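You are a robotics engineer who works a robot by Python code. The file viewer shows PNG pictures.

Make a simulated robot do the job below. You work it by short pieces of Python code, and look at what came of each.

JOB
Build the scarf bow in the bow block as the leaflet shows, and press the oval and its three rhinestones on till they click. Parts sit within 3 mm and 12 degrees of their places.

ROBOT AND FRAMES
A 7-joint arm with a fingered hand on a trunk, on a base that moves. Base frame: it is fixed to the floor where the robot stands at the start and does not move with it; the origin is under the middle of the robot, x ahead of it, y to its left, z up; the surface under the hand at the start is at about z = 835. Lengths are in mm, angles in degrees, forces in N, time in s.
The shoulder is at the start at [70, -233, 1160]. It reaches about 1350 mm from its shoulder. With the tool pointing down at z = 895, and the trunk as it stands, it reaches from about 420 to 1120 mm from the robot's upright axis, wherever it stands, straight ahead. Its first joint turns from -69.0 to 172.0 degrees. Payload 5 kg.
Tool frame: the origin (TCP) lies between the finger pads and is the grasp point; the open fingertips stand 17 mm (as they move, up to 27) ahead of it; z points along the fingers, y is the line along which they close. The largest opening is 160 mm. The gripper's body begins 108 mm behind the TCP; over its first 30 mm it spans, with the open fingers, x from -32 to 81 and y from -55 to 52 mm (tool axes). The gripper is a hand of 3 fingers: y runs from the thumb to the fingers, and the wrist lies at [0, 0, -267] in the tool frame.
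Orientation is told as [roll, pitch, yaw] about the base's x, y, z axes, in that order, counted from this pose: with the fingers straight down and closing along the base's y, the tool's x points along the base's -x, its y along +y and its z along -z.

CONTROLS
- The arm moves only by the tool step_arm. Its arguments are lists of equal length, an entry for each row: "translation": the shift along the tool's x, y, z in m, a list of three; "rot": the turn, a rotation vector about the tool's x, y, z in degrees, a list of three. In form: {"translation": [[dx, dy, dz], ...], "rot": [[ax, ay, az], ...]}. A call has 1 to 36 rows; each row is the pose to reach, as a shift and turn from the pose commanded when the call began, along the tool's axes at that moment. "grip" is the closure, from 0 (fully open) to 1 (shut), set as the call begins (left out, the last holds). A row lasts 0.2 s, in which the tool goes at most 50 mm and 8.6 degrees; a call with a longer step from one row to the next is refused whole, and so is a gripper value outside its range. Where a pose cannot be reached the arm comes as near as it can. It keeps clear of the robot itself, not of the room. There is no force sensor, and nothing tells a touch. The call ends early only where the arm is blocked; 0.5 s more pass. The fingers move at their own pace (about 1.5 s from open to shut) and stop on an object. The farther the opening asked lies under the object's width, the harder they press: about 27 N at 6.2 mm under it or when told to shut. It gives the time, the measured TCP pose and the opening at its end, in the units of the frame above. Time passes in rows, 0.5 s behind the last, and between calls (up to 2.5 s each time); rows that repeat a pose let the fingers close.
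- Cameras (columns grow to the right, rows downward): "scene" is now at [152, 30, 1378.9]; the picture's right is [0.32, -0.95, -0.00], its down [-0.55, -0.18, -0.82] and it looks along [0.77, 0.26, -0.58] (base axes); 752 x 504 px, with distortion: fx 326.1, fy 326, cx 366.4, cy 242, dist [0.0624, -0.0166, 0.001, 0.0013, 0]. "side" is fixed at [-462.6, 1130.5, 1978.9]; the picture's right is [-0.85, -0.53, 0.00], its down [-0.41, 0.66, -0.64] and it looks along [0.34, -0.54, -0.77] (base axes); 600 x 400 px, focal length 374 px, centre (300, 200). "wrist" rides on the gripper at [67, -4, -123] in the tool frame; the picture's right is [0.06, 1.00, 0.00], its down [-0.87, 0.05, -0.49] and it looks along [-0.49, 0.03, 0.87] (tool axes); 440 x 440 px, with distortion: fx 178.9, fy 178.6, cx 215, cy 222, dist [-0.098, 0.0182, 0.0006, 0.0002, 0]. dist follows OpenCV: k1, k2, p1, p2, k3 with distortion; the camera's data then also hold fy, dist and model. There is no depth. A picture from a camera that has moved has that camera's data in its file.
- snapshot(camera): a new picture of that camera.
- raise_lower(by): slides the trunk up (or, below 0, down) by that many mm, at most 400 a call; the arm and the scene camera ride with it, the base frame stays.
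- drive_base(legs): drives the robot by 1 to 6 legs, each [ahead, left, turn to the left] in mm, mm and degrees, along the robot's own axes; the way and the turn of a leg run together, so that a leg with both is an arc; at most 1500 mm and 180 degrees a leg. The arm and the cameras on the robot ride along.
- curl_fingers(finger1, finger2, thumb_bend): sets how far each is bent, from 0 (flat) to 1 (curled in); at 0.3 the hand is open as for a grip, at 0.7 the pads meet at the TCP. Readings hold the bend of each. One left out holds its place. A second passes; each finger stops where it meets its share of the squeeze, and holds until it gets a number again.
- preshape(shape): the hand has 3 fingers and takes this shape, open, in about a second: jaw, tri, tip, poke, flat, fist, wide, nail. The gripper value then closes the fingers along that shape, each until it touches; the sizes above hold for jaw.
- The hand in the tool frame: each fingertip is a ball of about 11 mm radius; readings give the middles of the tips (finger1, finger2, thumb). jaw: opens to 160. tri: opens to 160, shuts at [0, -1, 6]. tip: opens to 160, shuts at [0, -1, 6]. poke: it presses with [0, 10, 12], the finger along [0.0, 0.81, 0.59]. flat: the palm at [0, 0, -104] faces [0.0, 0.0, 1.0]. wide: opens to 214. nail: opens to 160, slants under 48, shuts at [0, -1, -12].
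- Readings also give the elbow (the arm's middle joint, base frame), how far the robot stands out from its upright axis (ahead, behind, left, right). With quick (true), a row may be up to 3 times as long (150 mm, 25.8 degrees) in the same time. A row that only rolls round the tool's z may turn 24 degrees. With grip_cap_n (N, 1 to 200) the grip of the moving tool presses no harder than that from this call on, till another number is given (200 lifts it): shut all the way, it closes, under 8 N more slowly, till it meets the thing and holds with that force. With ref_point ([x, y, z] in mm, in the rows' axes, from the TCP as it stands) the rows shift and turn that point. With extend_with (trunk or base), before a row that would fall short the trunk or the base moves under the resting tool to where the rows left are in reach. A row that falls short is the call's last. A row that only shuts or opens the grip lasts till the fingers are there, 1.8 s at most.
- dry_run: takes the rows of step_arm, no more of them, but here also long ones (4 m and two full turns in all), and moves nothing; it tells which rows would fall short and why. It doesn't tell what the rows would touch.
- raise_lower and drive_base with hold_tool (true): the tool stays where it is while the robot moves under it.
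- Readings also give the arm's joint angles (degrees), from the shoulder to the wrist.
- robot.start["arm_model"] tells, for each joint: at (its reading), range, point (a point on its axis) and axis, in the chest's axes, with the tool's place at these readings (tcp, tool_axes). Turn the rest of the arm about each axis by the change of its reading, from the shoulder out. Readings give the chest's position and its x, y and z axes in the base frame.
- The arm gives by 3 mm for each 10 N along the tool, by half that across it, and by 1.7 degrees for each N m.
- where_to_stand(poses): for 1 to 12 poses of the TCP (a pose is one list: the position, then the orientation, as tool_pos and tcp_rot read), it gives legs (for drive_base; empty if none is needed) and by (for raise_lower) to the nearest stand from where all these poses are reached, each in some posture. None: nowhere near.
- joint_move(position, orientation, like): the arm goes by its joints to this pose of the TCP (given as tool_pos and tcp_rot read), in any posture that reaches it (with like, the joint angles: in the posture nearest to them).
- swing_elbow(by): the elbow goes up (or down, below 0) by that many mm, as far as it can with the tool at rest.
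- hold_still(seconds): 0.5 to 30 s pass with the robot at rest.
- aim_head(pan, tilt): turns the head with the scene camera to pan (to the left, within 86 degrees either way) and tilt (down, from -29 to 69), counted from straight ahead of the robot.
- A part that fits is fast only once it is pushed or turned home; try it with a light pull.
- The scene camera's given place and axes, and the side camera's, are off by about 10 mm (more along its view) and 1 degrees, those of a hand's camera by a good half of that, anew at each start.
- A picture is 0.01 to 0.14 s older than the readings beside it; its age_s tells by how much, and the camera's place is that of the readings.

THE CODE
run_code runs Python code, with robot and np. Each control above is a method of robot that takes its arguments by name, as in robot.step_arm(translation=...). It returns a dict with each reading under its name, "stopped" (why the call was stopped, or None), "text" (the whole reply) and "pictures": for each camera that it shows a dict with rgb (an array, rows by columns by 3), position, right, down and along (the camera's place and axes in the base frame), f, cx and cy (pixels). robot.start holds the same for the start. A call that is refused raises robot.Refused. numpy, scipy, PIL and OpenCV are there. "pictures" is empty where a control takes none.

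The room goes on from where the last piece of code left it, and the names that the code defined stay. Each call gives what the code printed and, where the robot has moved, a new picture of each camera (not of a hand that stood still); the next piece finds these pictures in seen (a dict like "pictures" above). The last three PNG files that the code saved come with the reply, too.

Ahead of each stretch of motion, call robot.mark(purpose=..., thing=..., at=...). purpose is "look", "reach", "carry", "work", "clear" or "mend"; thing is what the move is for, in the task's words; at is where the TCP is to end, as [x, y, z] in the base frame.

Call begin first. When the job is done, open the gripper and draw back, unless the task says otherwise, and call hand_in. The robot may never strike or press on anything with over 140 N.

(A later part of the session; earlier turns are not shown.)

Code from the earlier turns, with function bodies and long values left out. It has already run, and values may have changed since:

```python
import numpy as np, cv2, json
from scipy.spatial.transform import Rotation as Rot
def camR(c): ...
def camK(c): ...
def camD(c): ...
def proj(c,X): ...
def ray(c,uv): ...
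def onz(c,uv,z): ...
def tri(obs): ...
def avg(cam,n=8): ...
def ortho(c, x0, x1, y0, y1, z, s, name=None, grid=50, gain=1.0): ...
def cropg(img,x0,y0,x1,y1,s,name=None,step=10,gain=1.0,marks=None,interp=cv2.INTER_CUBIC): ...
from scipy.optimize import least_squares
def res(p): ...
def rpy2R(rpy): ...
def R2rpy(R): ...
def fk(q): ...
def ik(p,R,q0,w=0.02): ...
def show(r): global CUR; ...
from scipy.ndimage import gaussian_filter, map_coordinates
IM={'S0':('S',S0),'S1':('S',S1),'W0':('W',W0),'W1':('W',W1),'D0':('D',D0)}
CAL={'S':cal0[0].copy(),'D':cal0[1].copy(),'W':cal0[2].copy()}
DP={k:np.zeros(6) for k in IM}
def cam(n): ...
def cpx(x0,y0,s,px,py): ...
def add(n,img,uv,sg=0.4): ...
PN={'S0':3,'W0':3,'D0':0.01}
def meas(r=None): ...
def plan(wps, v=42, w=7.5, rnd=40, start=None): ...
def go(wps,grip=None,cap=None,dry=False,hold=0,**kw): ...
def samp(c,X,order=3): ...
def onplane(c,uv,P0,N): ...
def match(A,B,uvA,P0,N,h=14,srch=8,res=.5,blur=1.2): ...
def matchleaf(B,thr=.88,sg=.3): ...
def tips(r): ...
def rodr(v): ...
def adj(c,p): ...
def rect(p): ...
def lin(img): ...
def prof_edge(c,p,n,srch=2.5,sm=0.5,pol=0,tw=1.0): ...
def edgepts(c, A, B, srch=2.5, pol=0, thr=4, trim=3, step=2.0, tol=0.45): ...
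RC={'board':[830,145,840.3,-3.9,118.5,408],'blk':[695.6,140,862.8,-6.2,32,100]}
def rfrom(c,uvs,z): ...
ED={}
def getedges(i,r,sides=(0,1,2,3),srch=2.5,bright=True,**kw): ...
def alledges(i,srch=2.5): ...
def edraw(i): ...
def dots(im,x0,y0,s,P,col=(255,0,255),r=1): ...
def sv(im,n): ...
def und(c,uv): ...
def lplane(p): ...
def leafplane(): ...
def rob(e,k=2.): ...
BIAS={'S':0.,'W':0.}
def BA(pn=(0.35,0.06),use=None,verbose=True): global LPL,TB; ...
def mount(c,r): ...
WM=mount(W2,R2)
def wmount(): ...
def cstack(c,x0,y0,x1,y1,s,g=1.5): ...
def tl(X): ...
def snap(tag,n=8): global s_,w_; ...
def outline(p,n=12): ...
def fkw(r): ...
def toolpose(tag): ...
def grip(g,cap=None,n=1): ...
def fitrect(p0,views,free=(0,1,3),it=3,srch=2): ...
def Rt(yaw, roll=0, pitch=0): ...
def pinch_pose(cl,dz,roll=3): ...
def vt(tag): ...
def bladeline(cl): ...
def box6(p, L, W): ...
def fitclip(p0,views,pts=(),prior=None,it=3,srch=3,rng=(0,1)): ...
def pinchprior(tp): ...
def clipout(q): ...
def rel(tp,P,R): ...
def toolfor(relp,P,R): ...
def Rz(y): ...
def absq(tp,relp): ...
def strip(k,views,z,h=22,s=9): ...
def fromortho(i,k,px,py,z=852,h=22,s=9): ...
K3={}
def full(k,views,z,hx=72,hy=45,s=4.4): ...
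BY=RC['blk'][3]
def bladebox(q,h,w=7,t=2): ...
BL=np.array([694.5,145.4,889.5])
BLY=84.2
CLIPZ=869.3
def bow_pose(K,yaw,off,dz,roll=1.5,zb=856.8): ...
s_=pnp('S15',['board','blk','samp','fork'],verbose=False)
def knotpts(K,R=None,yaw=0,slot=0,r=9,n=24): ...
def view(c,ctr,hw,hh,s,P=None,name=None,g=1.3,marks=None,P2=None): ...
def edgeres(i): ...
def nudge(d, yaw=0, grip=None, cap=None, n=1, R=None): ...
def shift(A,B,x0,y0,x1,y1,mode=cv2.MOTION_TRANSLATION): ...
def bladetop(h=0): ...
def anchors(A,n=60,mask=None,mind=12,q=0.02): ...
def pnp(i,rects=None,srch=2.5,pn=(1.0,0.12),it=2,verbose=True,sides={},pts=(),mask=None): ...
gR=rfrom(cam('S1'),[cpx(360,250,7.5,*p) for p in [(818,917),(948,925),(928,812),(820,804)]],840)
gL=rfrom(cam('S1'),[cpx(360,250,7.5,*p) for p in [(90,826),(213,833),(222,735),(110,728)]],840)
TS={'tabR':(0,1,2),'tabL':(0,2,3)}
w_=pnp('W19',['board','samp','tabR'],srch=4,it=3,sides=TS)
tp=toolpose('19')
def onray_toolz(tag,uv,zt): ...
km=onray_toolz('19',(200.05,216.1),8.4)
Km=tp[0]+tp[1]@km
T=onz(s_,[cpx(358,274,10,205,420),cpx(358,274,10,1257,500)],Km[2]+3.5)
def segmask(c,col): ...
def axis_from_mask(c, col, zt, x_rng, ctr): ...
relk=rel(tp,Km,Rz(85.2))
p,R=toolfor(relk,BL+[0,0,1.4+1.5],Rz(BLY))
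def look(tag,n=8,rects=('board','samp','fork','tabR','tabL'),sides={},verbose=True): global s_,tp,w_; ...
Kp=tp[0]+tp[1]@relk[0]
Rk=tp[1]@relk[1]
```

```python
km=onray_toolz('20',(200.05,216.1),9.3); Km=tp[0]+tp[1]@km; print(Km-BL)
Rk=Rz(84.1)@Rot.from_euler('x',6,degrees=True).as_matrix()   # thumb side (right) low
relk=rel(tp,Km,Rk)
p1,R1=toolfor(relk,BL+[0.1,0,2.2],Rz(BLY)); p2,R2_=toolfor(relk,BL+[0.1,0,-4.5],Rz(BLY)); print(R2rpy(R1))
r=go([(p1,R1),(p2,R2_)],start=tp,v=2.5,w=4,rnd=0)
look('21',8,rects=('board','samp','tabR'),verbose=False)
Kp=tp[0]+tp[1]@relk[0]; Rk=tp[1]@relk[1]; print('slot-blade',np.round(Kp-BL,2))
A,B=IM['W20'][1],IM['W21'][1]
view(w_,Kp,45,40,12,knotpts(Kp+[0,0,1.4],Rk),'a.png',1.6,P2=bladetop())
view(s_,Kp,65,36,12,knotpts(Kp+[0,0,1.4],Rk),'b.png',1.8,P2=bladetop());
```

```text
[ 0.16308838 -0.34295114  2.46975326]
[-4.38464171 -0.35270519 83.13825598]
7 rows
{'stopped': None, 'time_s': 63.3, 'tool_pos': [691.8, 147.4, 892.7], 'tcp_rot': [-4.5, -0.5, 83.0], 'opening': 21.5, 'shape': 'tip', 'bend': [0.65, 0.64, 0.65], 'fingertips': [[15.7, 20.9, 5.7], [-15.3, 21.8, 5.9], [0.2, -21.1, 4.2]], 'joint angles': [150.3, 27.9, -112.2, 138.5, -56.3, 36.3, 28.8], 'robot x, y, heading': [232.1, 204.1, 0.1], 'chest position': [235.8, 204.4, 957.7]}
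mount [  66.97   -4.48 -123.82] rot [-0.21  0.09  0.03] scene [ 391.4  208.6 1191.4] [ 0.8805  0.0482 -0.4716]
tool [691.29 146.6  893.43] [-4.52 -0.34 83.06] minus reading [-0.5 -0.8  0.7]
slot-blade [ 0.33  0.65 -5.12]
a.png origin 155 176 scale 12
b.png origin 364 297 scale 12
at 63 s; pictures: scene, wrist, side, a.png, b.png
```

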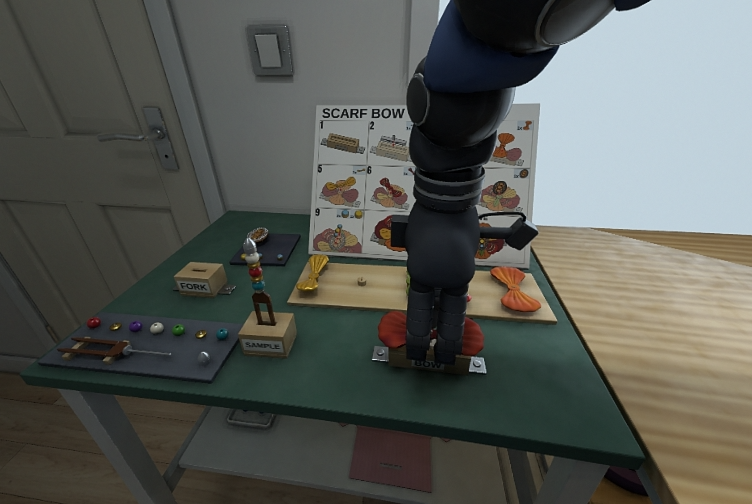

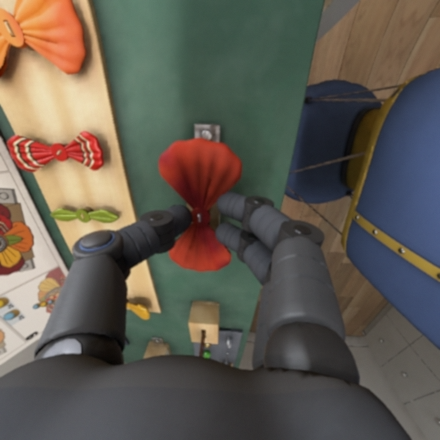

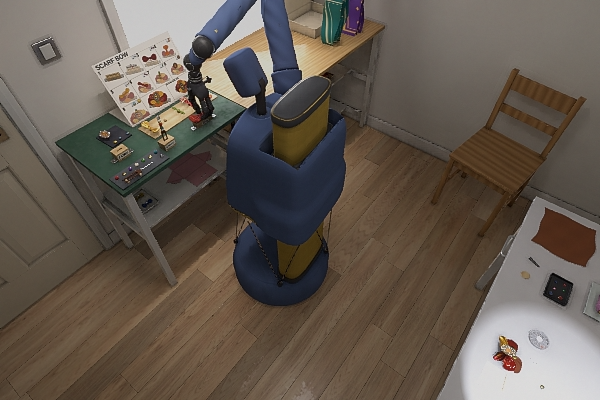

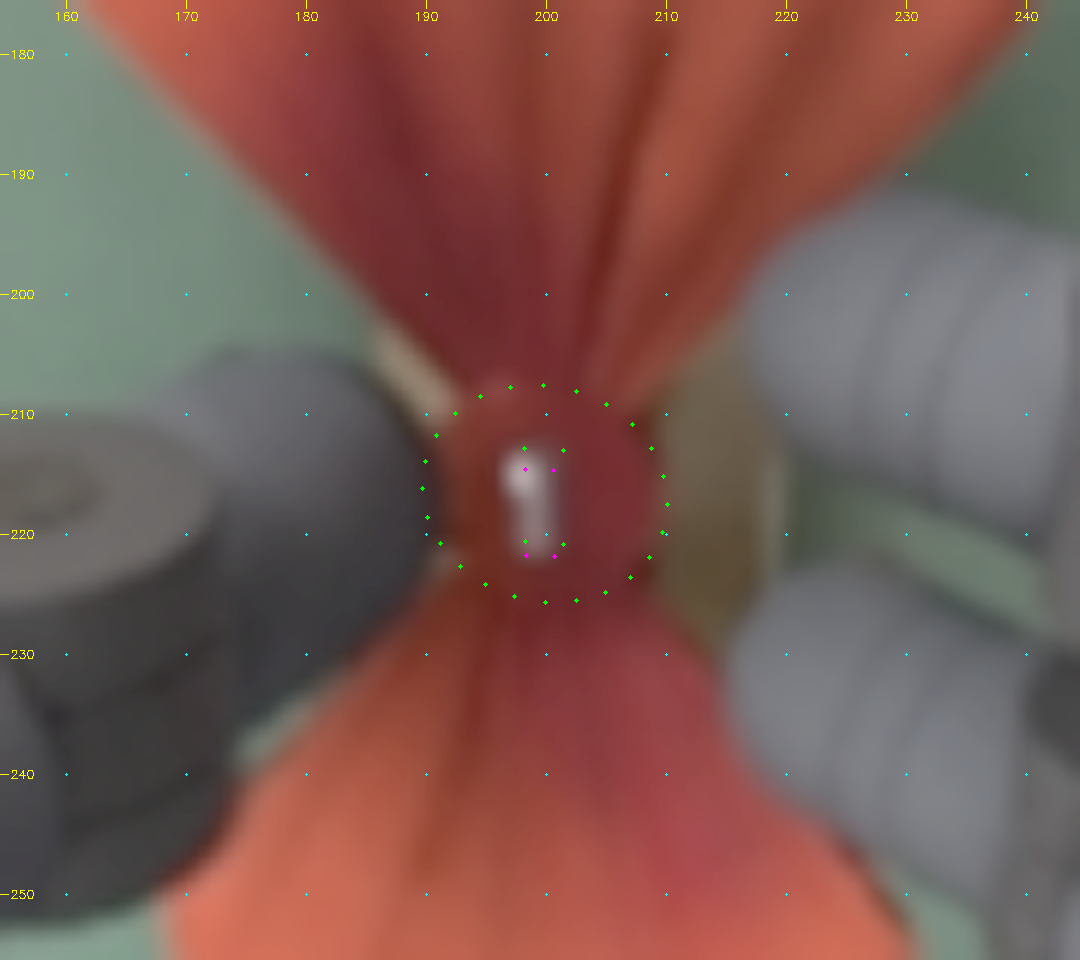

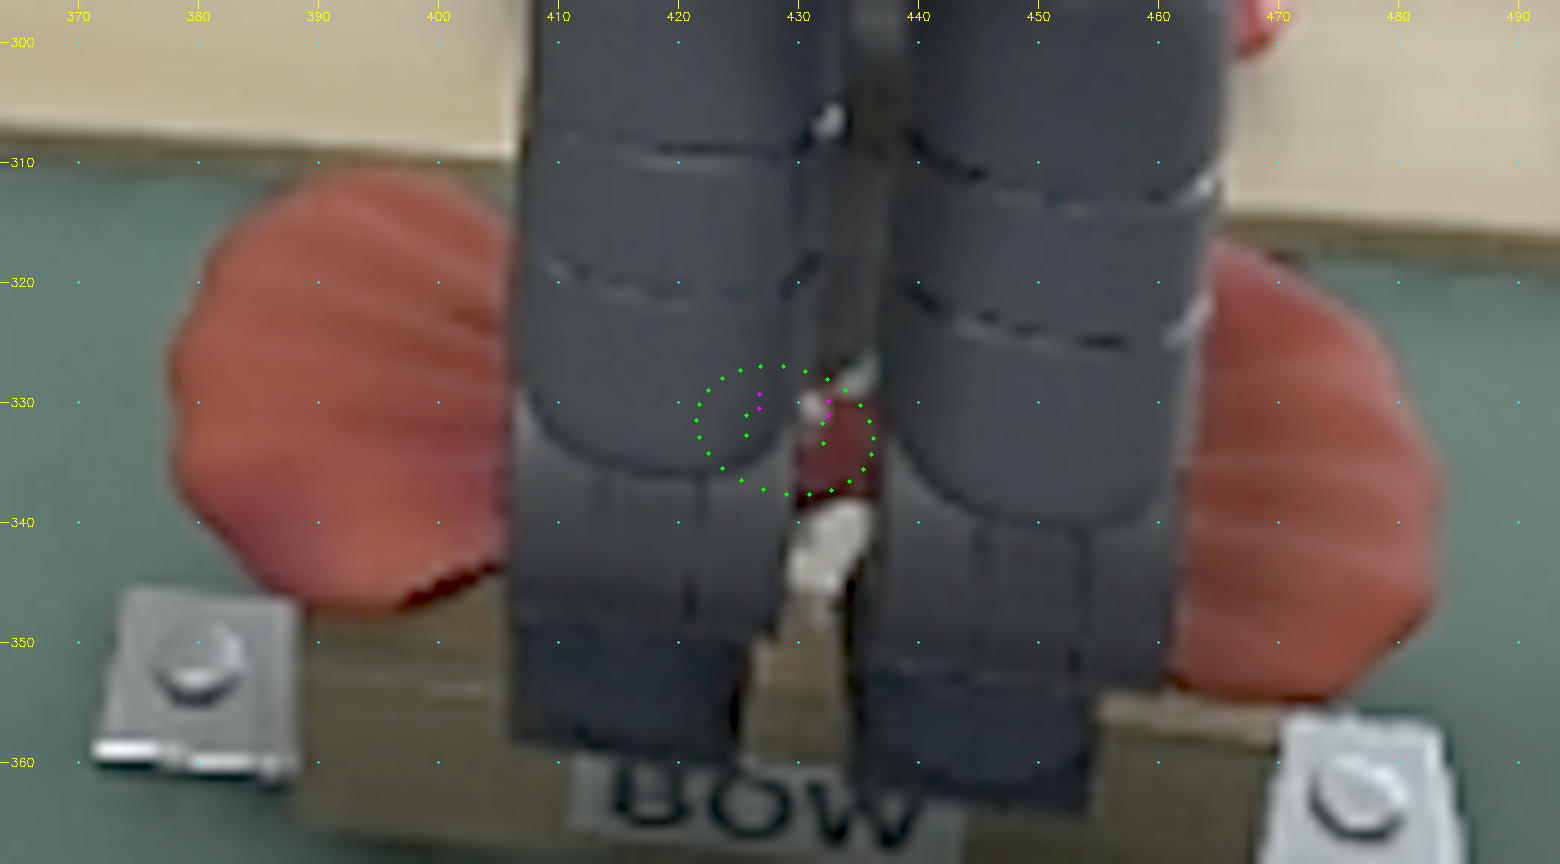

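```python
r=nudge([-0.3,-0.5,-11],n=3)
robot.mark(purpose='clear',thing='big red bow',at=[735,120,925])
st=(tp[0]+[-0.3,-0.5,-11],tp[1])
tr,ro=plan([(st[0]+[0,0,28],st[1]),([722,132,922],[0,0,50]),([745,112,920],[1.5,0,10])],start=st,v=25,w=8,rnd=6)
r=robot.step_arm(translation=[[0,0,0]]+tr,rot=[[0,0,0]]+ro,grip=0.75); show(r)
look('22',10)
Kr=np.array([BL[0],BL[1],CLIPZ+2.8])
view(w_,Kr,80,55,9,knotpts(Kr,yaw=BLY),'a.png',1.2,P2=bladetop())
view(s_,Kr,65,36,12,knotpts(Kr,yaw=BLY),'b.png',1.5,P2=bladetop());
```

```text
{'stopped': None, 'time_s': 64.3, 'tool_pos': [692.0, 147.2, 879.4], 'tcp_rot': [-4.5, -0.5, 83.0], 'opening': 20.6, 'shape': 'tip', 'bend': [0.64, 0.64, 0.65], 'fingertips': [[14.1, 21.5, 5.9], [-15.3, 21.8, 5.9], [1.1, -19.9, 4.1]], 'joint angles': [149.2, 27.8, -112.4, 139.2, -56.2, 34.8, 29.3], 'robot x, y, heading': [232.1, 204.1, 0.1], 'chest position': [235.9, 204.3, 957.7]}
{'stopped': None, 'time_s': 68.4, 'tool_pos': [745.1, 114.2, 919.2], 'tcp_rot': [1.6, 0.0, 10.1], 'opening': 39.1, 'shape': 'tip', 'bend': [0.6, 0.6, 0.6], 'fingertips': [[14.7, 31.7, 7.5], [-14.4, 30.7, 7.1], [0.2, -31.7, 4.6]], 'joint angles': [147.4, 32.5, -114.5, 130.4, -63.0, 41.5, 87.8], 'robot x, y, heading': [232.1, 204.1, 0.1], 'chest position': [237.6, 202.9, 960.8]}
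mount [  65.74   -6.37 -123.93] rot [-0.26 -0.04  0.06] scene [ 391.7  208.3 1192.5] [ 0.8803  0.0484 -0.4719]
W22 dp [ 0.17  0.38  1.21 -0.05 -0.01  0.  ] cost 22.5 edges [('board', 0, 34), ('board', 1, 23), ('board', 2, 32), ('board', 3, 6), ('samp', 0, 13), ('samp', 1, 16), ('samp', 2, 12), ('samp', 3, 12), ('fork', 0, 7), ('fork', 1, 9), ('fork', 2, 7), ('fork', 3, 9), ('tabR', 0, 7), ('tabR', 1, 19), ('tabR', 2, 6)] pts 0
tool [746.62 112.61 919.66] [ 1.58  0.21 10.17] minus reading [ 1.5 -1.6  0.5]
a.png origin 168 103 scale 9
b.png origin 363 305 scale 12
at 68 s; pictures: scene, wrist, side, a.png, b.png
```

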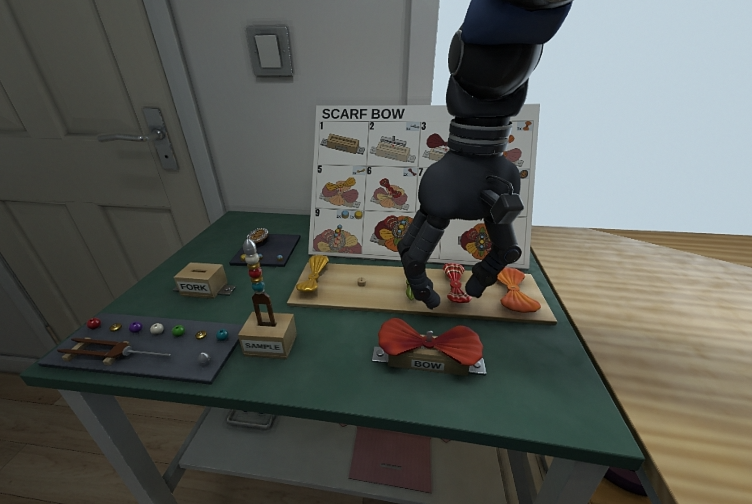

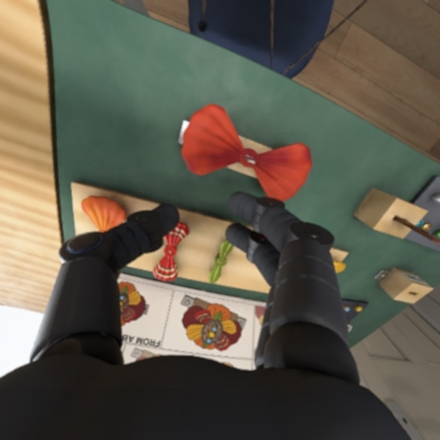

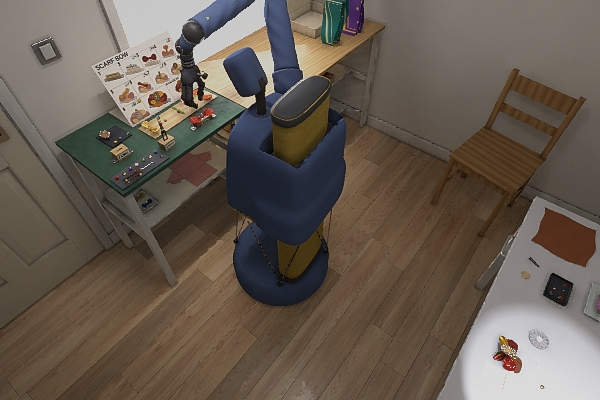

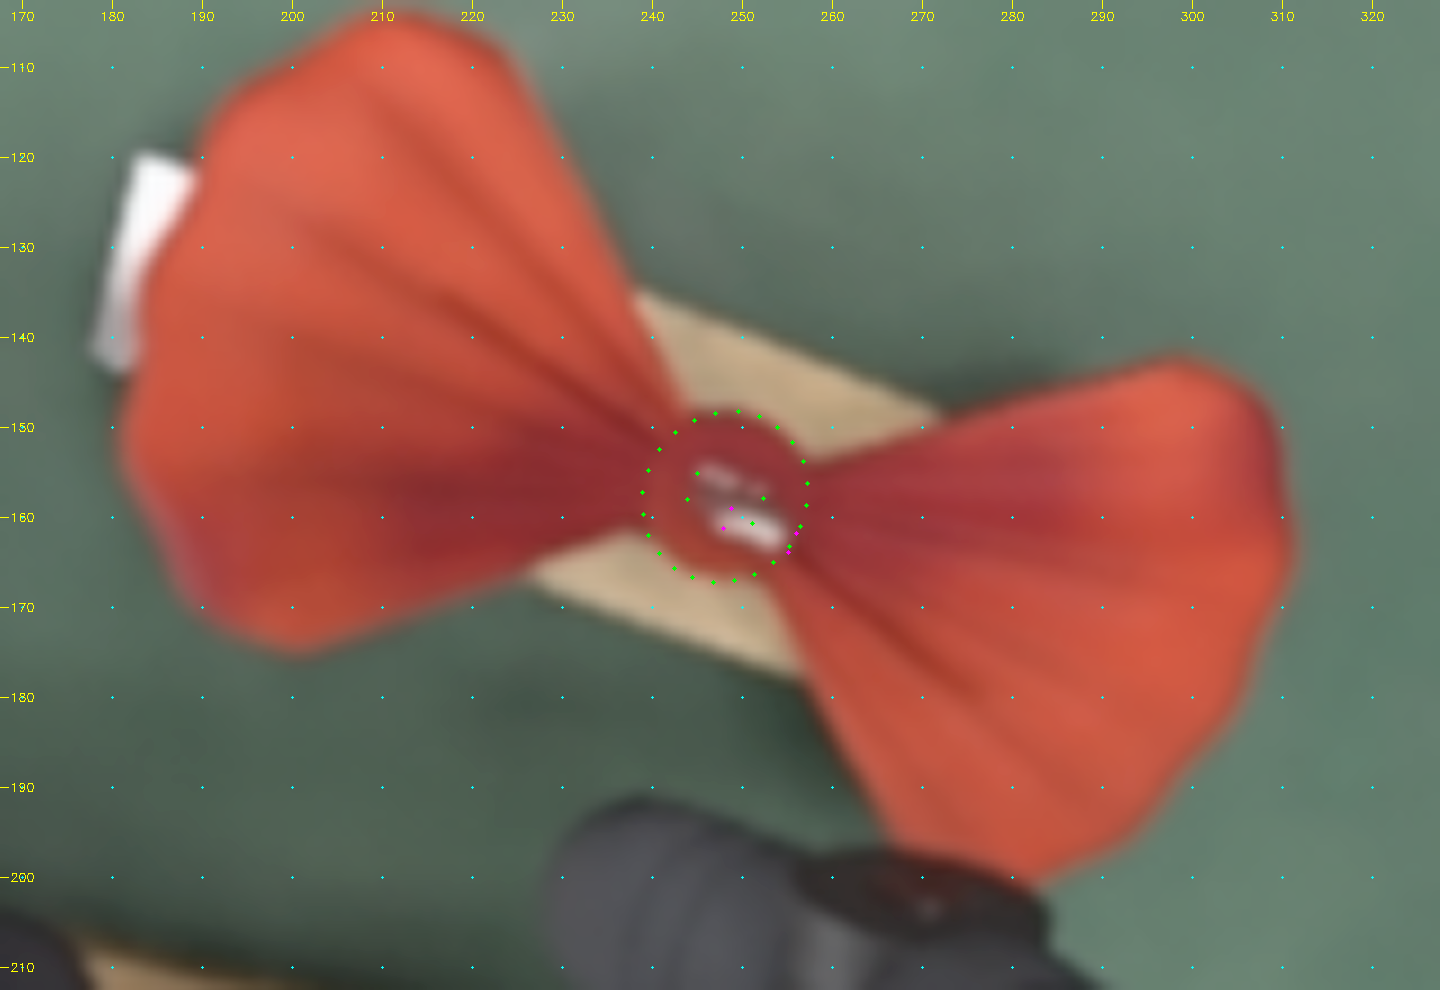

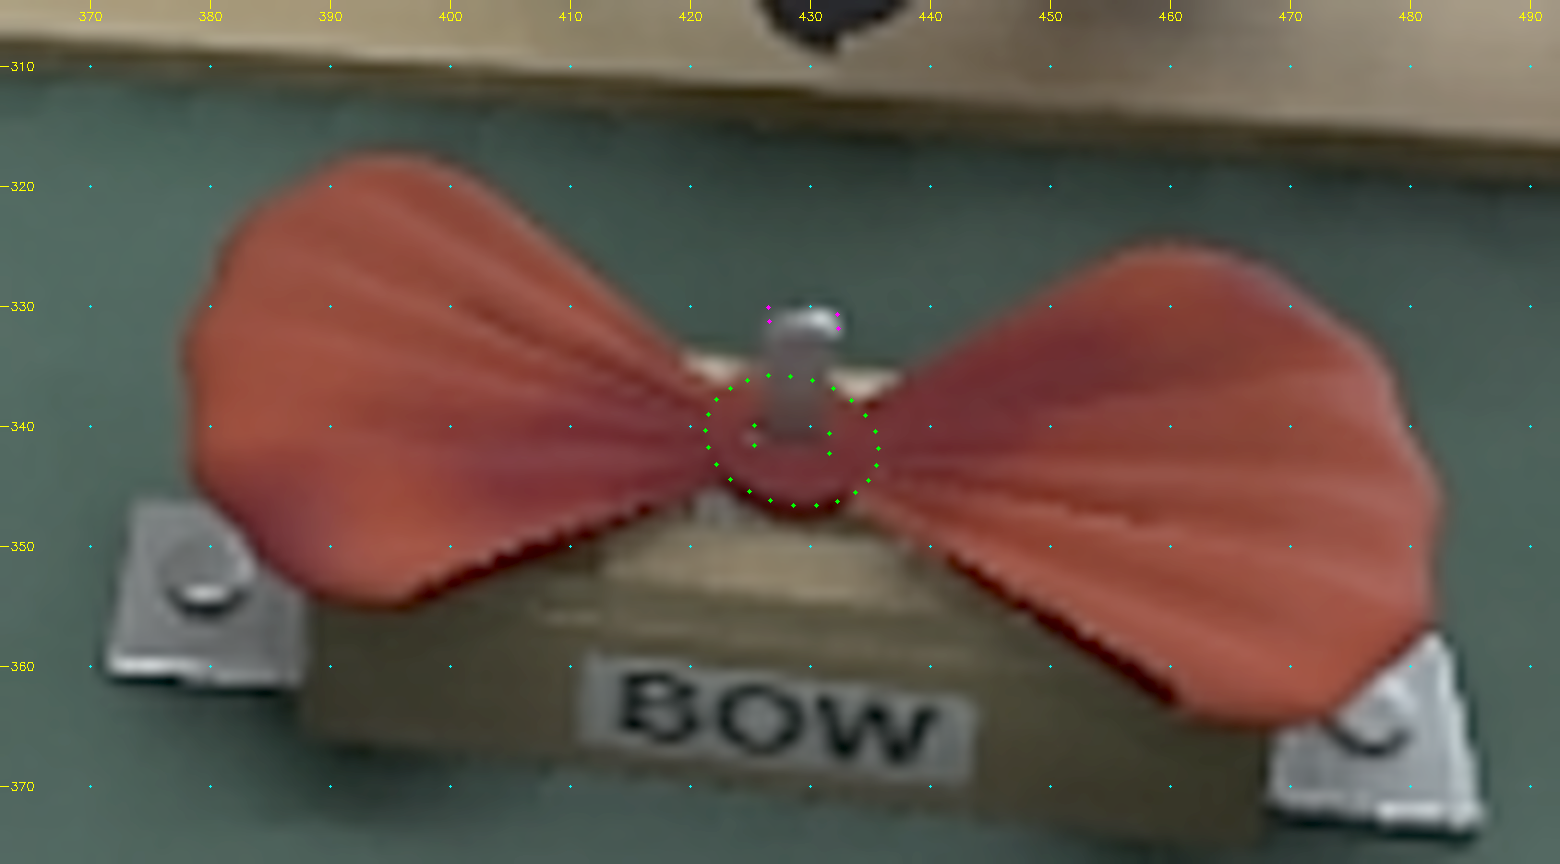

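```python
def bow_pose(K,yaw,off,z,roll=1.5,pitch=0):
    R=Rt(yaw,roll,pitch); p=np.array([K[0],K[1],0])-R@np.array([0,-off,5.0]); p[2]=z; return p,R
def start_est(w=0.6):
    # blend of the picture's pose and the reading
    p,R=meas(); return w*tp[0]+(1-w)*(p+[-0.2,-0.9,1.3]),tp[1]
p,R=bow_pose(K3['org'],-4.2,2.7,866)
robot.mark(purpose='reach',thing='orange bow',at=list(np.round(p)))
r=go([(p+[-12,16,42],R),(p+[0,0,18],R),(p,R)],start=start_est(),v=28,rnd=10)
look('23',8,rects=('board','samp','fork','tabR')); print(p)
view(w_,K3['org'],55,45,11,knotpts(K3['org'],yaw=-4.2,slot=90),'a.png',1.2,vt('23'))
view(s_,K3['org'],42,30,15,knotpts(K3['org'],yaw=-4.2,slot=90),'b.png',1.6,vt('23'));
```

```text
9 rows
{'stopped': None, 'time_s': 70.6, 'tool_pos': [833.8, -3.7, 861.8], 'tcp_rot': [1.6, 0.0, -4.4], 'opening': 39.5, 'shape': 'tip', 'bend': [0.6, 0.6, 0.6], 'fingertips': [[14.7, 31.7, 7.5], [-14.4, 30.7, 7.1], [0.2, -31.7, 4.6]], 'joint angles': [144.4, 39.9, -125.8, 124.9, -68.0, 33.8, 83.4], 'robot x, y, heading': [232.1, 204.1, 0.1], 'chest position': [236.7, 203.9, 958.4]}
mount [  67.37   -4.74 -123.88] rot [-0.08  0.24  0.09] scene [ 391.9  207.4 1191.4] [ 0.8803  0.0486 -0.472 ]
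W23 dp [-0.34  0.61 -0.4  -0.04  0.05  0.02] cost 6.8 edges [('board', 0, 39), ('board', 1, 35), ('board', 2, 32), ('tabR', 1, 24), ('tabR', 2, 24)] pts 0
tool [833.12  -4.93 863.94] [ 1.4   0.04 -4.43] minus reading [-0.7 -1.2  2.1]
[831.86298217  -4.00086862 866.        ]
a.png origin 146 171 scale 11
b.png origin 470 256 scale 15
at 71 s; pictures: scene, wrist, side, a.png, b.png
```

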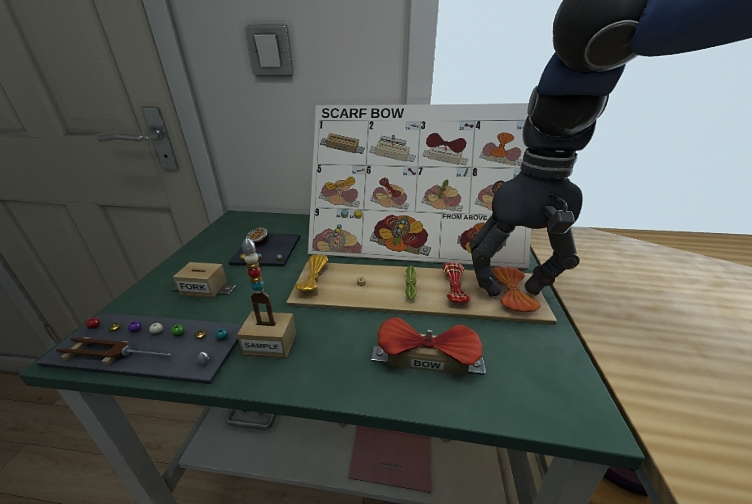

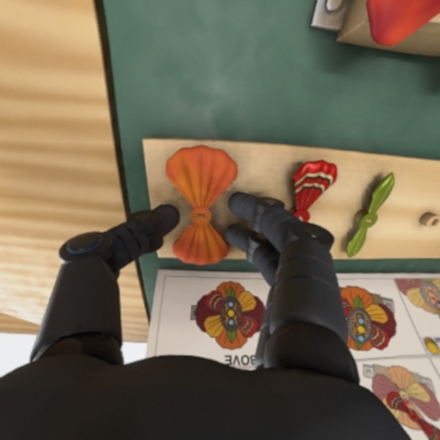

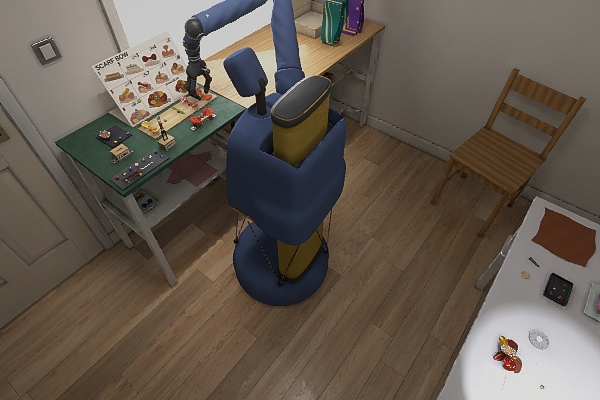

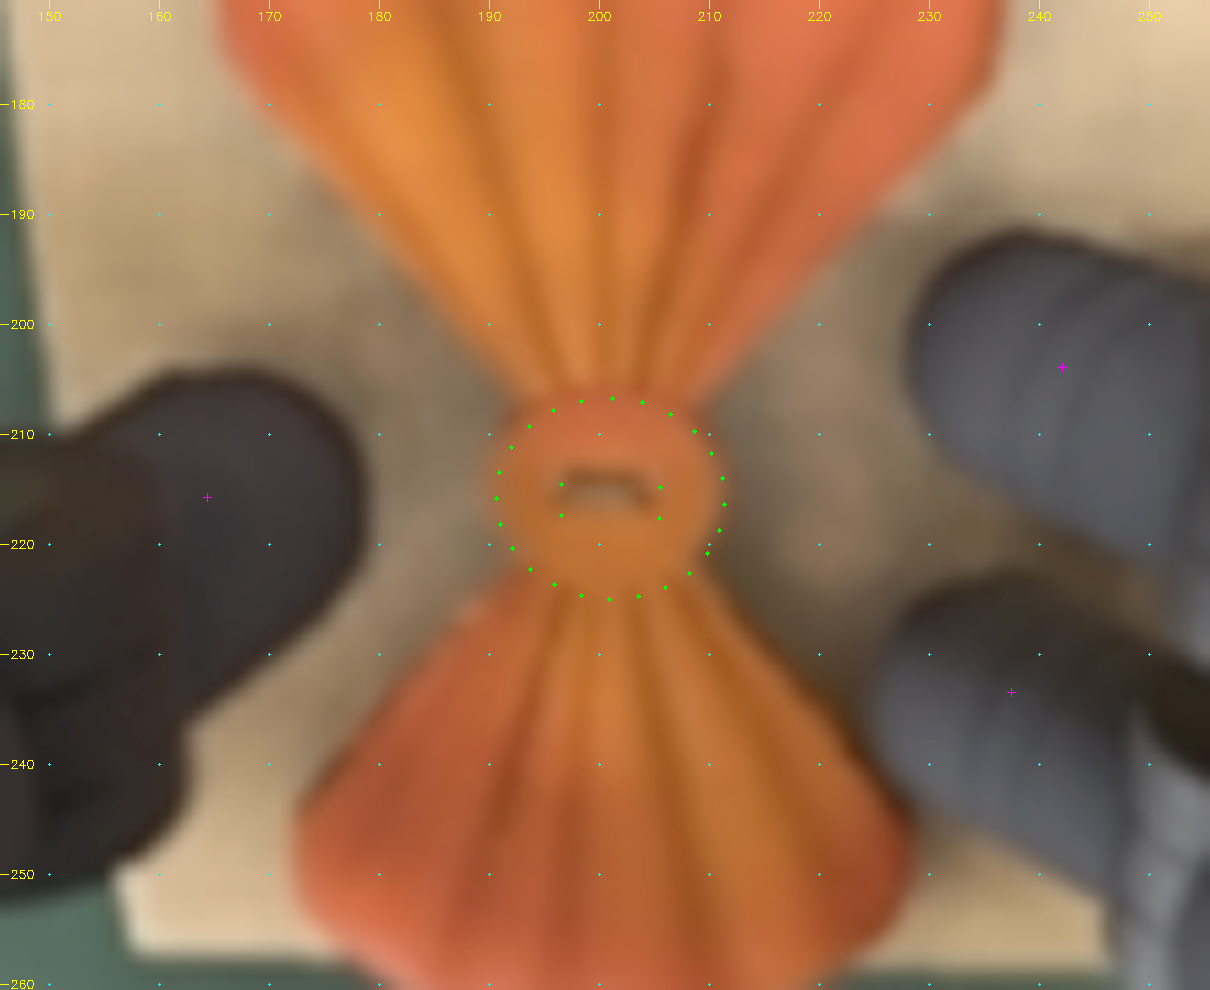

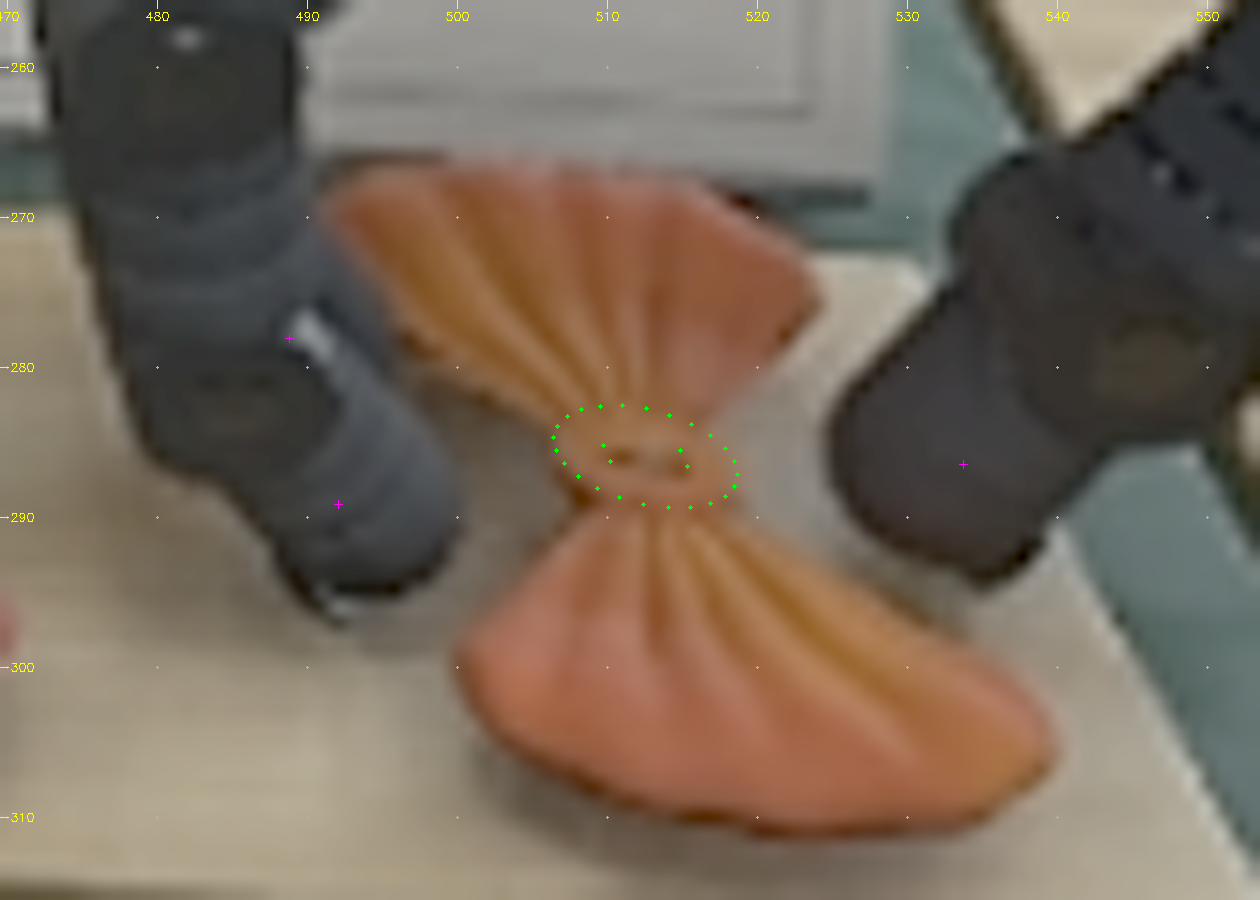

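```python
R0=rpy2R(CUR['tcp_rot']); t=(R0.T@np.array([-1.2,0.3,-0.6])/1000).tolist()
r=robot.step_arm(translation=[t]*6,rot=[[0,0,0]]*6,grip=1.0,grip_cap_n=5); show(r)
look('24',6,rects=('board','samp','fork','tabR'),verbose=False)
view(w_,K3['org'],55,45,10,knotpts(K3['org'],yaw=-4.2,slot=90),'a.png',1.2,vt('24'))
view(s_,K3['org'],42,30,13,knotpts(K3['org'],yaw=-4.2,slot=90),'b.png',1.6,vt('24'));
```

```text
{'stopped': None, 'time_s': 72.0, 'tool_pos': [832.0, -4.1, 861.8], 'tcp_rot': [1.5, 0.1, -4.2], 'opening': 19.8, 'shape': 'tip', 'bend': [0.65, 0.65, 0.65], 'fingertips': [[15.1, 21.0, 7.5], [-15.1, 21.4, 7.3], [0.1, -22.4, 3.9]], 'joint angles': [144.4, 40.0, -125.7, 125.2, -68.0, 33.8, 83.6], 'robot x, y, heading': [232.1, 204.1, 0.1], 'chest position': [236.7, 204.2, 958.3]}
mount [  67.48   -3.81 -123.82] rot [ 0.01  0.3  -0.06] scene [ 392.   207.7 1191.3] [ 0.8802  0.0487 -0.472 ]
tool [831.41  -4.19 863.27] [ 1.46  0.01 -4.36] minus reading [-0.6 -0.1  1.5]
a.png origin 145 173 scale 10
b.png origin 471 256 scale 13
at 72 s; pictures: scene, wrist, side, a.png, b.png
```

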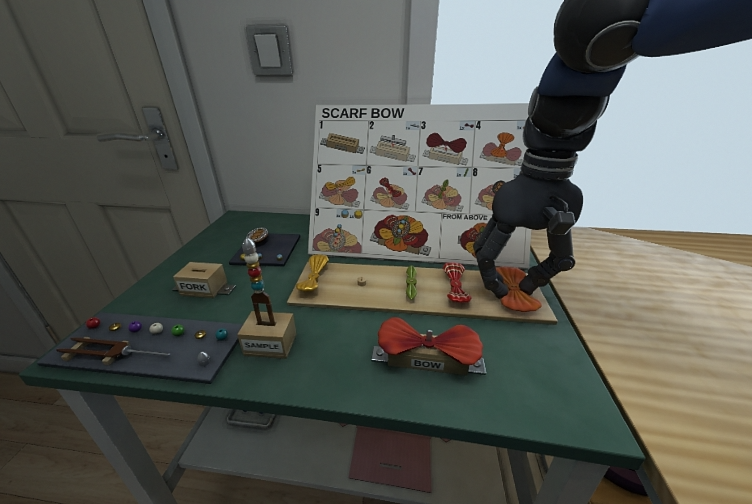

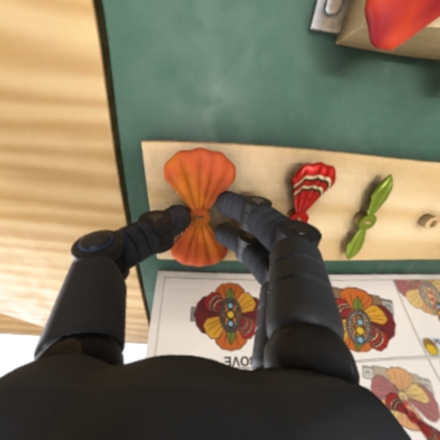

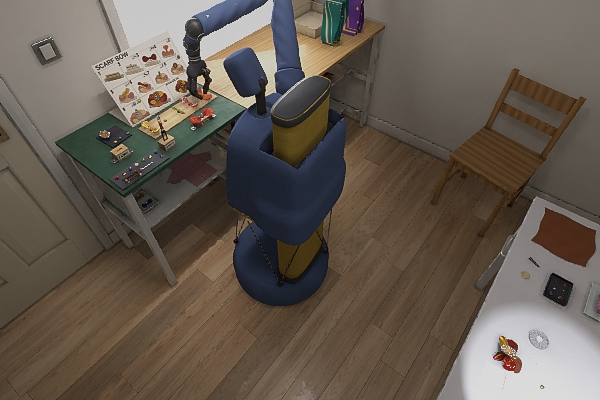

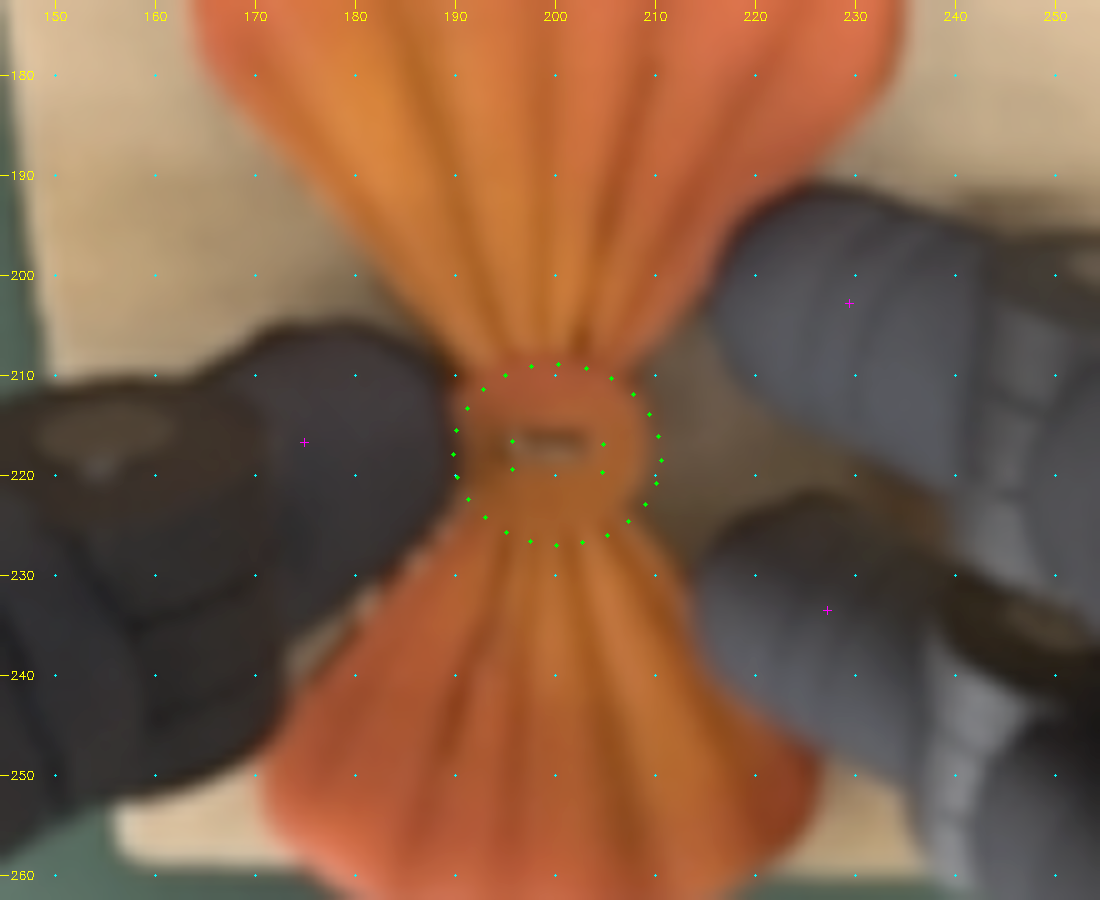

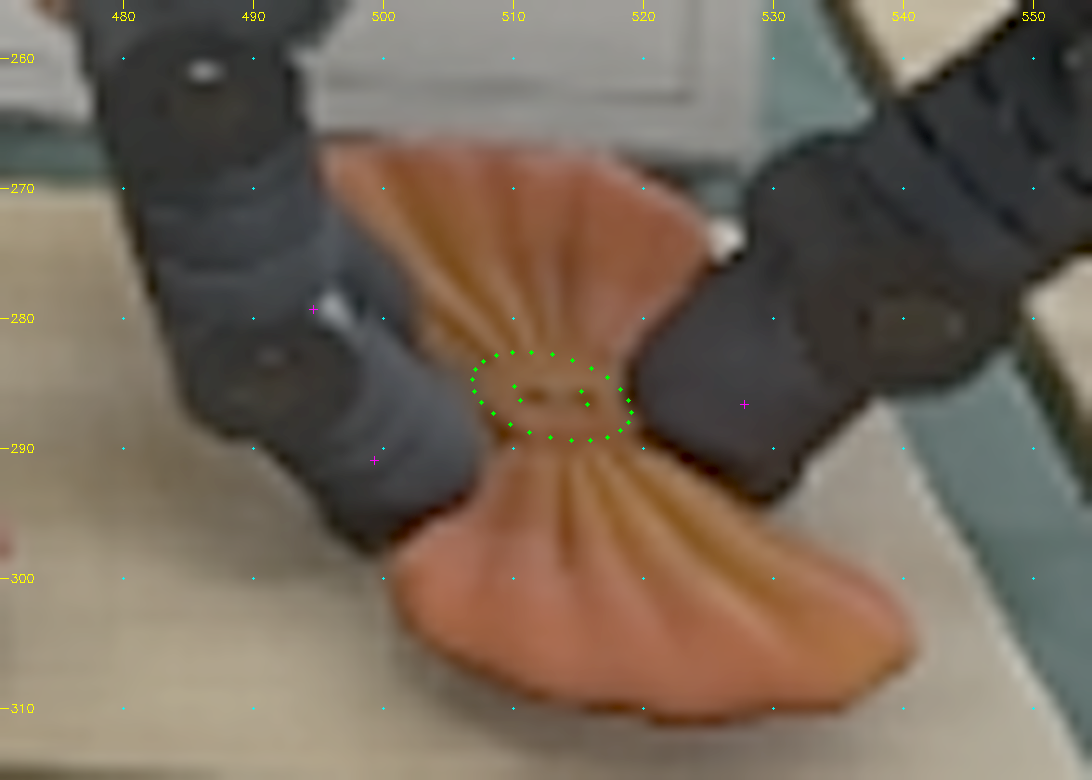

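```python
ko=onray_toolz('24',(199.6,217.3),6.9); Ko=tp[0]+tp[1]@ko; print(ko,Ko)
relk=rel(tp,Ko,Rz(-4.2))   # top face of the knot
p,R=toolfor(relk,BL+[0,0,2.8+4.5],Rz(BLY-90))
robot.mark(purpose='carry',thing='orange bow',at=list(np.round(p-[0,0,10])))
wp=[(tp[0]+[0,0,16],tp[1]),(tp[0]+[-12,10,52],R),(p+[16,-16,22],R),(p+[0,0,10],R),(p,R)]
r=go(wp,start=tp,v=24,rnd=7)
look('25',10,rects=('board','samp','fork'))
Kp=tp[0]+tp[1]@relk[0]; Rk=tp[1]@relk[1]; print('knot-blade',np.round(Kp-BL,2))
view(w_,Kp,40,34,14,knotpts(Kp,Rk,slot=90),'a.png',1.2,P2=bladetop())
view(s_,Kp,40,34,15,knotpts(Kp,Rk,slot=90),'b.png',1.6,P2=bladetop());
```

```text
[ 0.26265307 -3.080252    6.9       ] [830.92752392  -7.06916491 856.29553076]
14 rows
{'stopped': None, 'time_s': 75.3, 'tool_pos': [694.9, 146.2, 904.3], 'tcp_rot': [1.7, -0.2, -5.9], 'opening': 19.8, 'shape': 'tip', 'bend': [0.65, 0.65, 0.65], 'fingertips': [[14.7, 20.1, 6.1], [-15.5, 20.7, 6.3], [-0.2, -22.4, 4.8]], 'joint angles': [146.8, 30.6, -109.2, 135.9, -59.4, 40.4, 114.8], 'robot x, y, heading': [232.1, 204.1, 0.1], 'chest position': [235.3, 203.2, 959.3]}
mount [  67.9    -3.53 -122.4 ] rot [-0.17  0.11  0.01] scene [ 391.4  208.4 1191. ] [ 0.8804  0.0483 -0.4717]
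W25 dp [ 0.09  1.24  0.27 -0.11  0.01 -0.06] cost 10.5 edges [('board', 0, 15), ('board', 2, 29), ('board', 3, 12), ('samp', 0, 19), ('samp', 1, 16), ('samp', 2, 17), ('samp', 3, 15), ('fork', 1, 9), ('fork', 2, 7)] pts 0
tool [694.66 146.89 904.72] [ 1.57 -0.15 -5.89] minus reading [-0.2  0.7  0.4]
knot-blade [-0.38 -1.36  8.24]
a.png origin 160 183 scale 14
b.png origin 391 291 scale 15
at 75 s; pictures: scene, wrist, side, a.png, b.png
```

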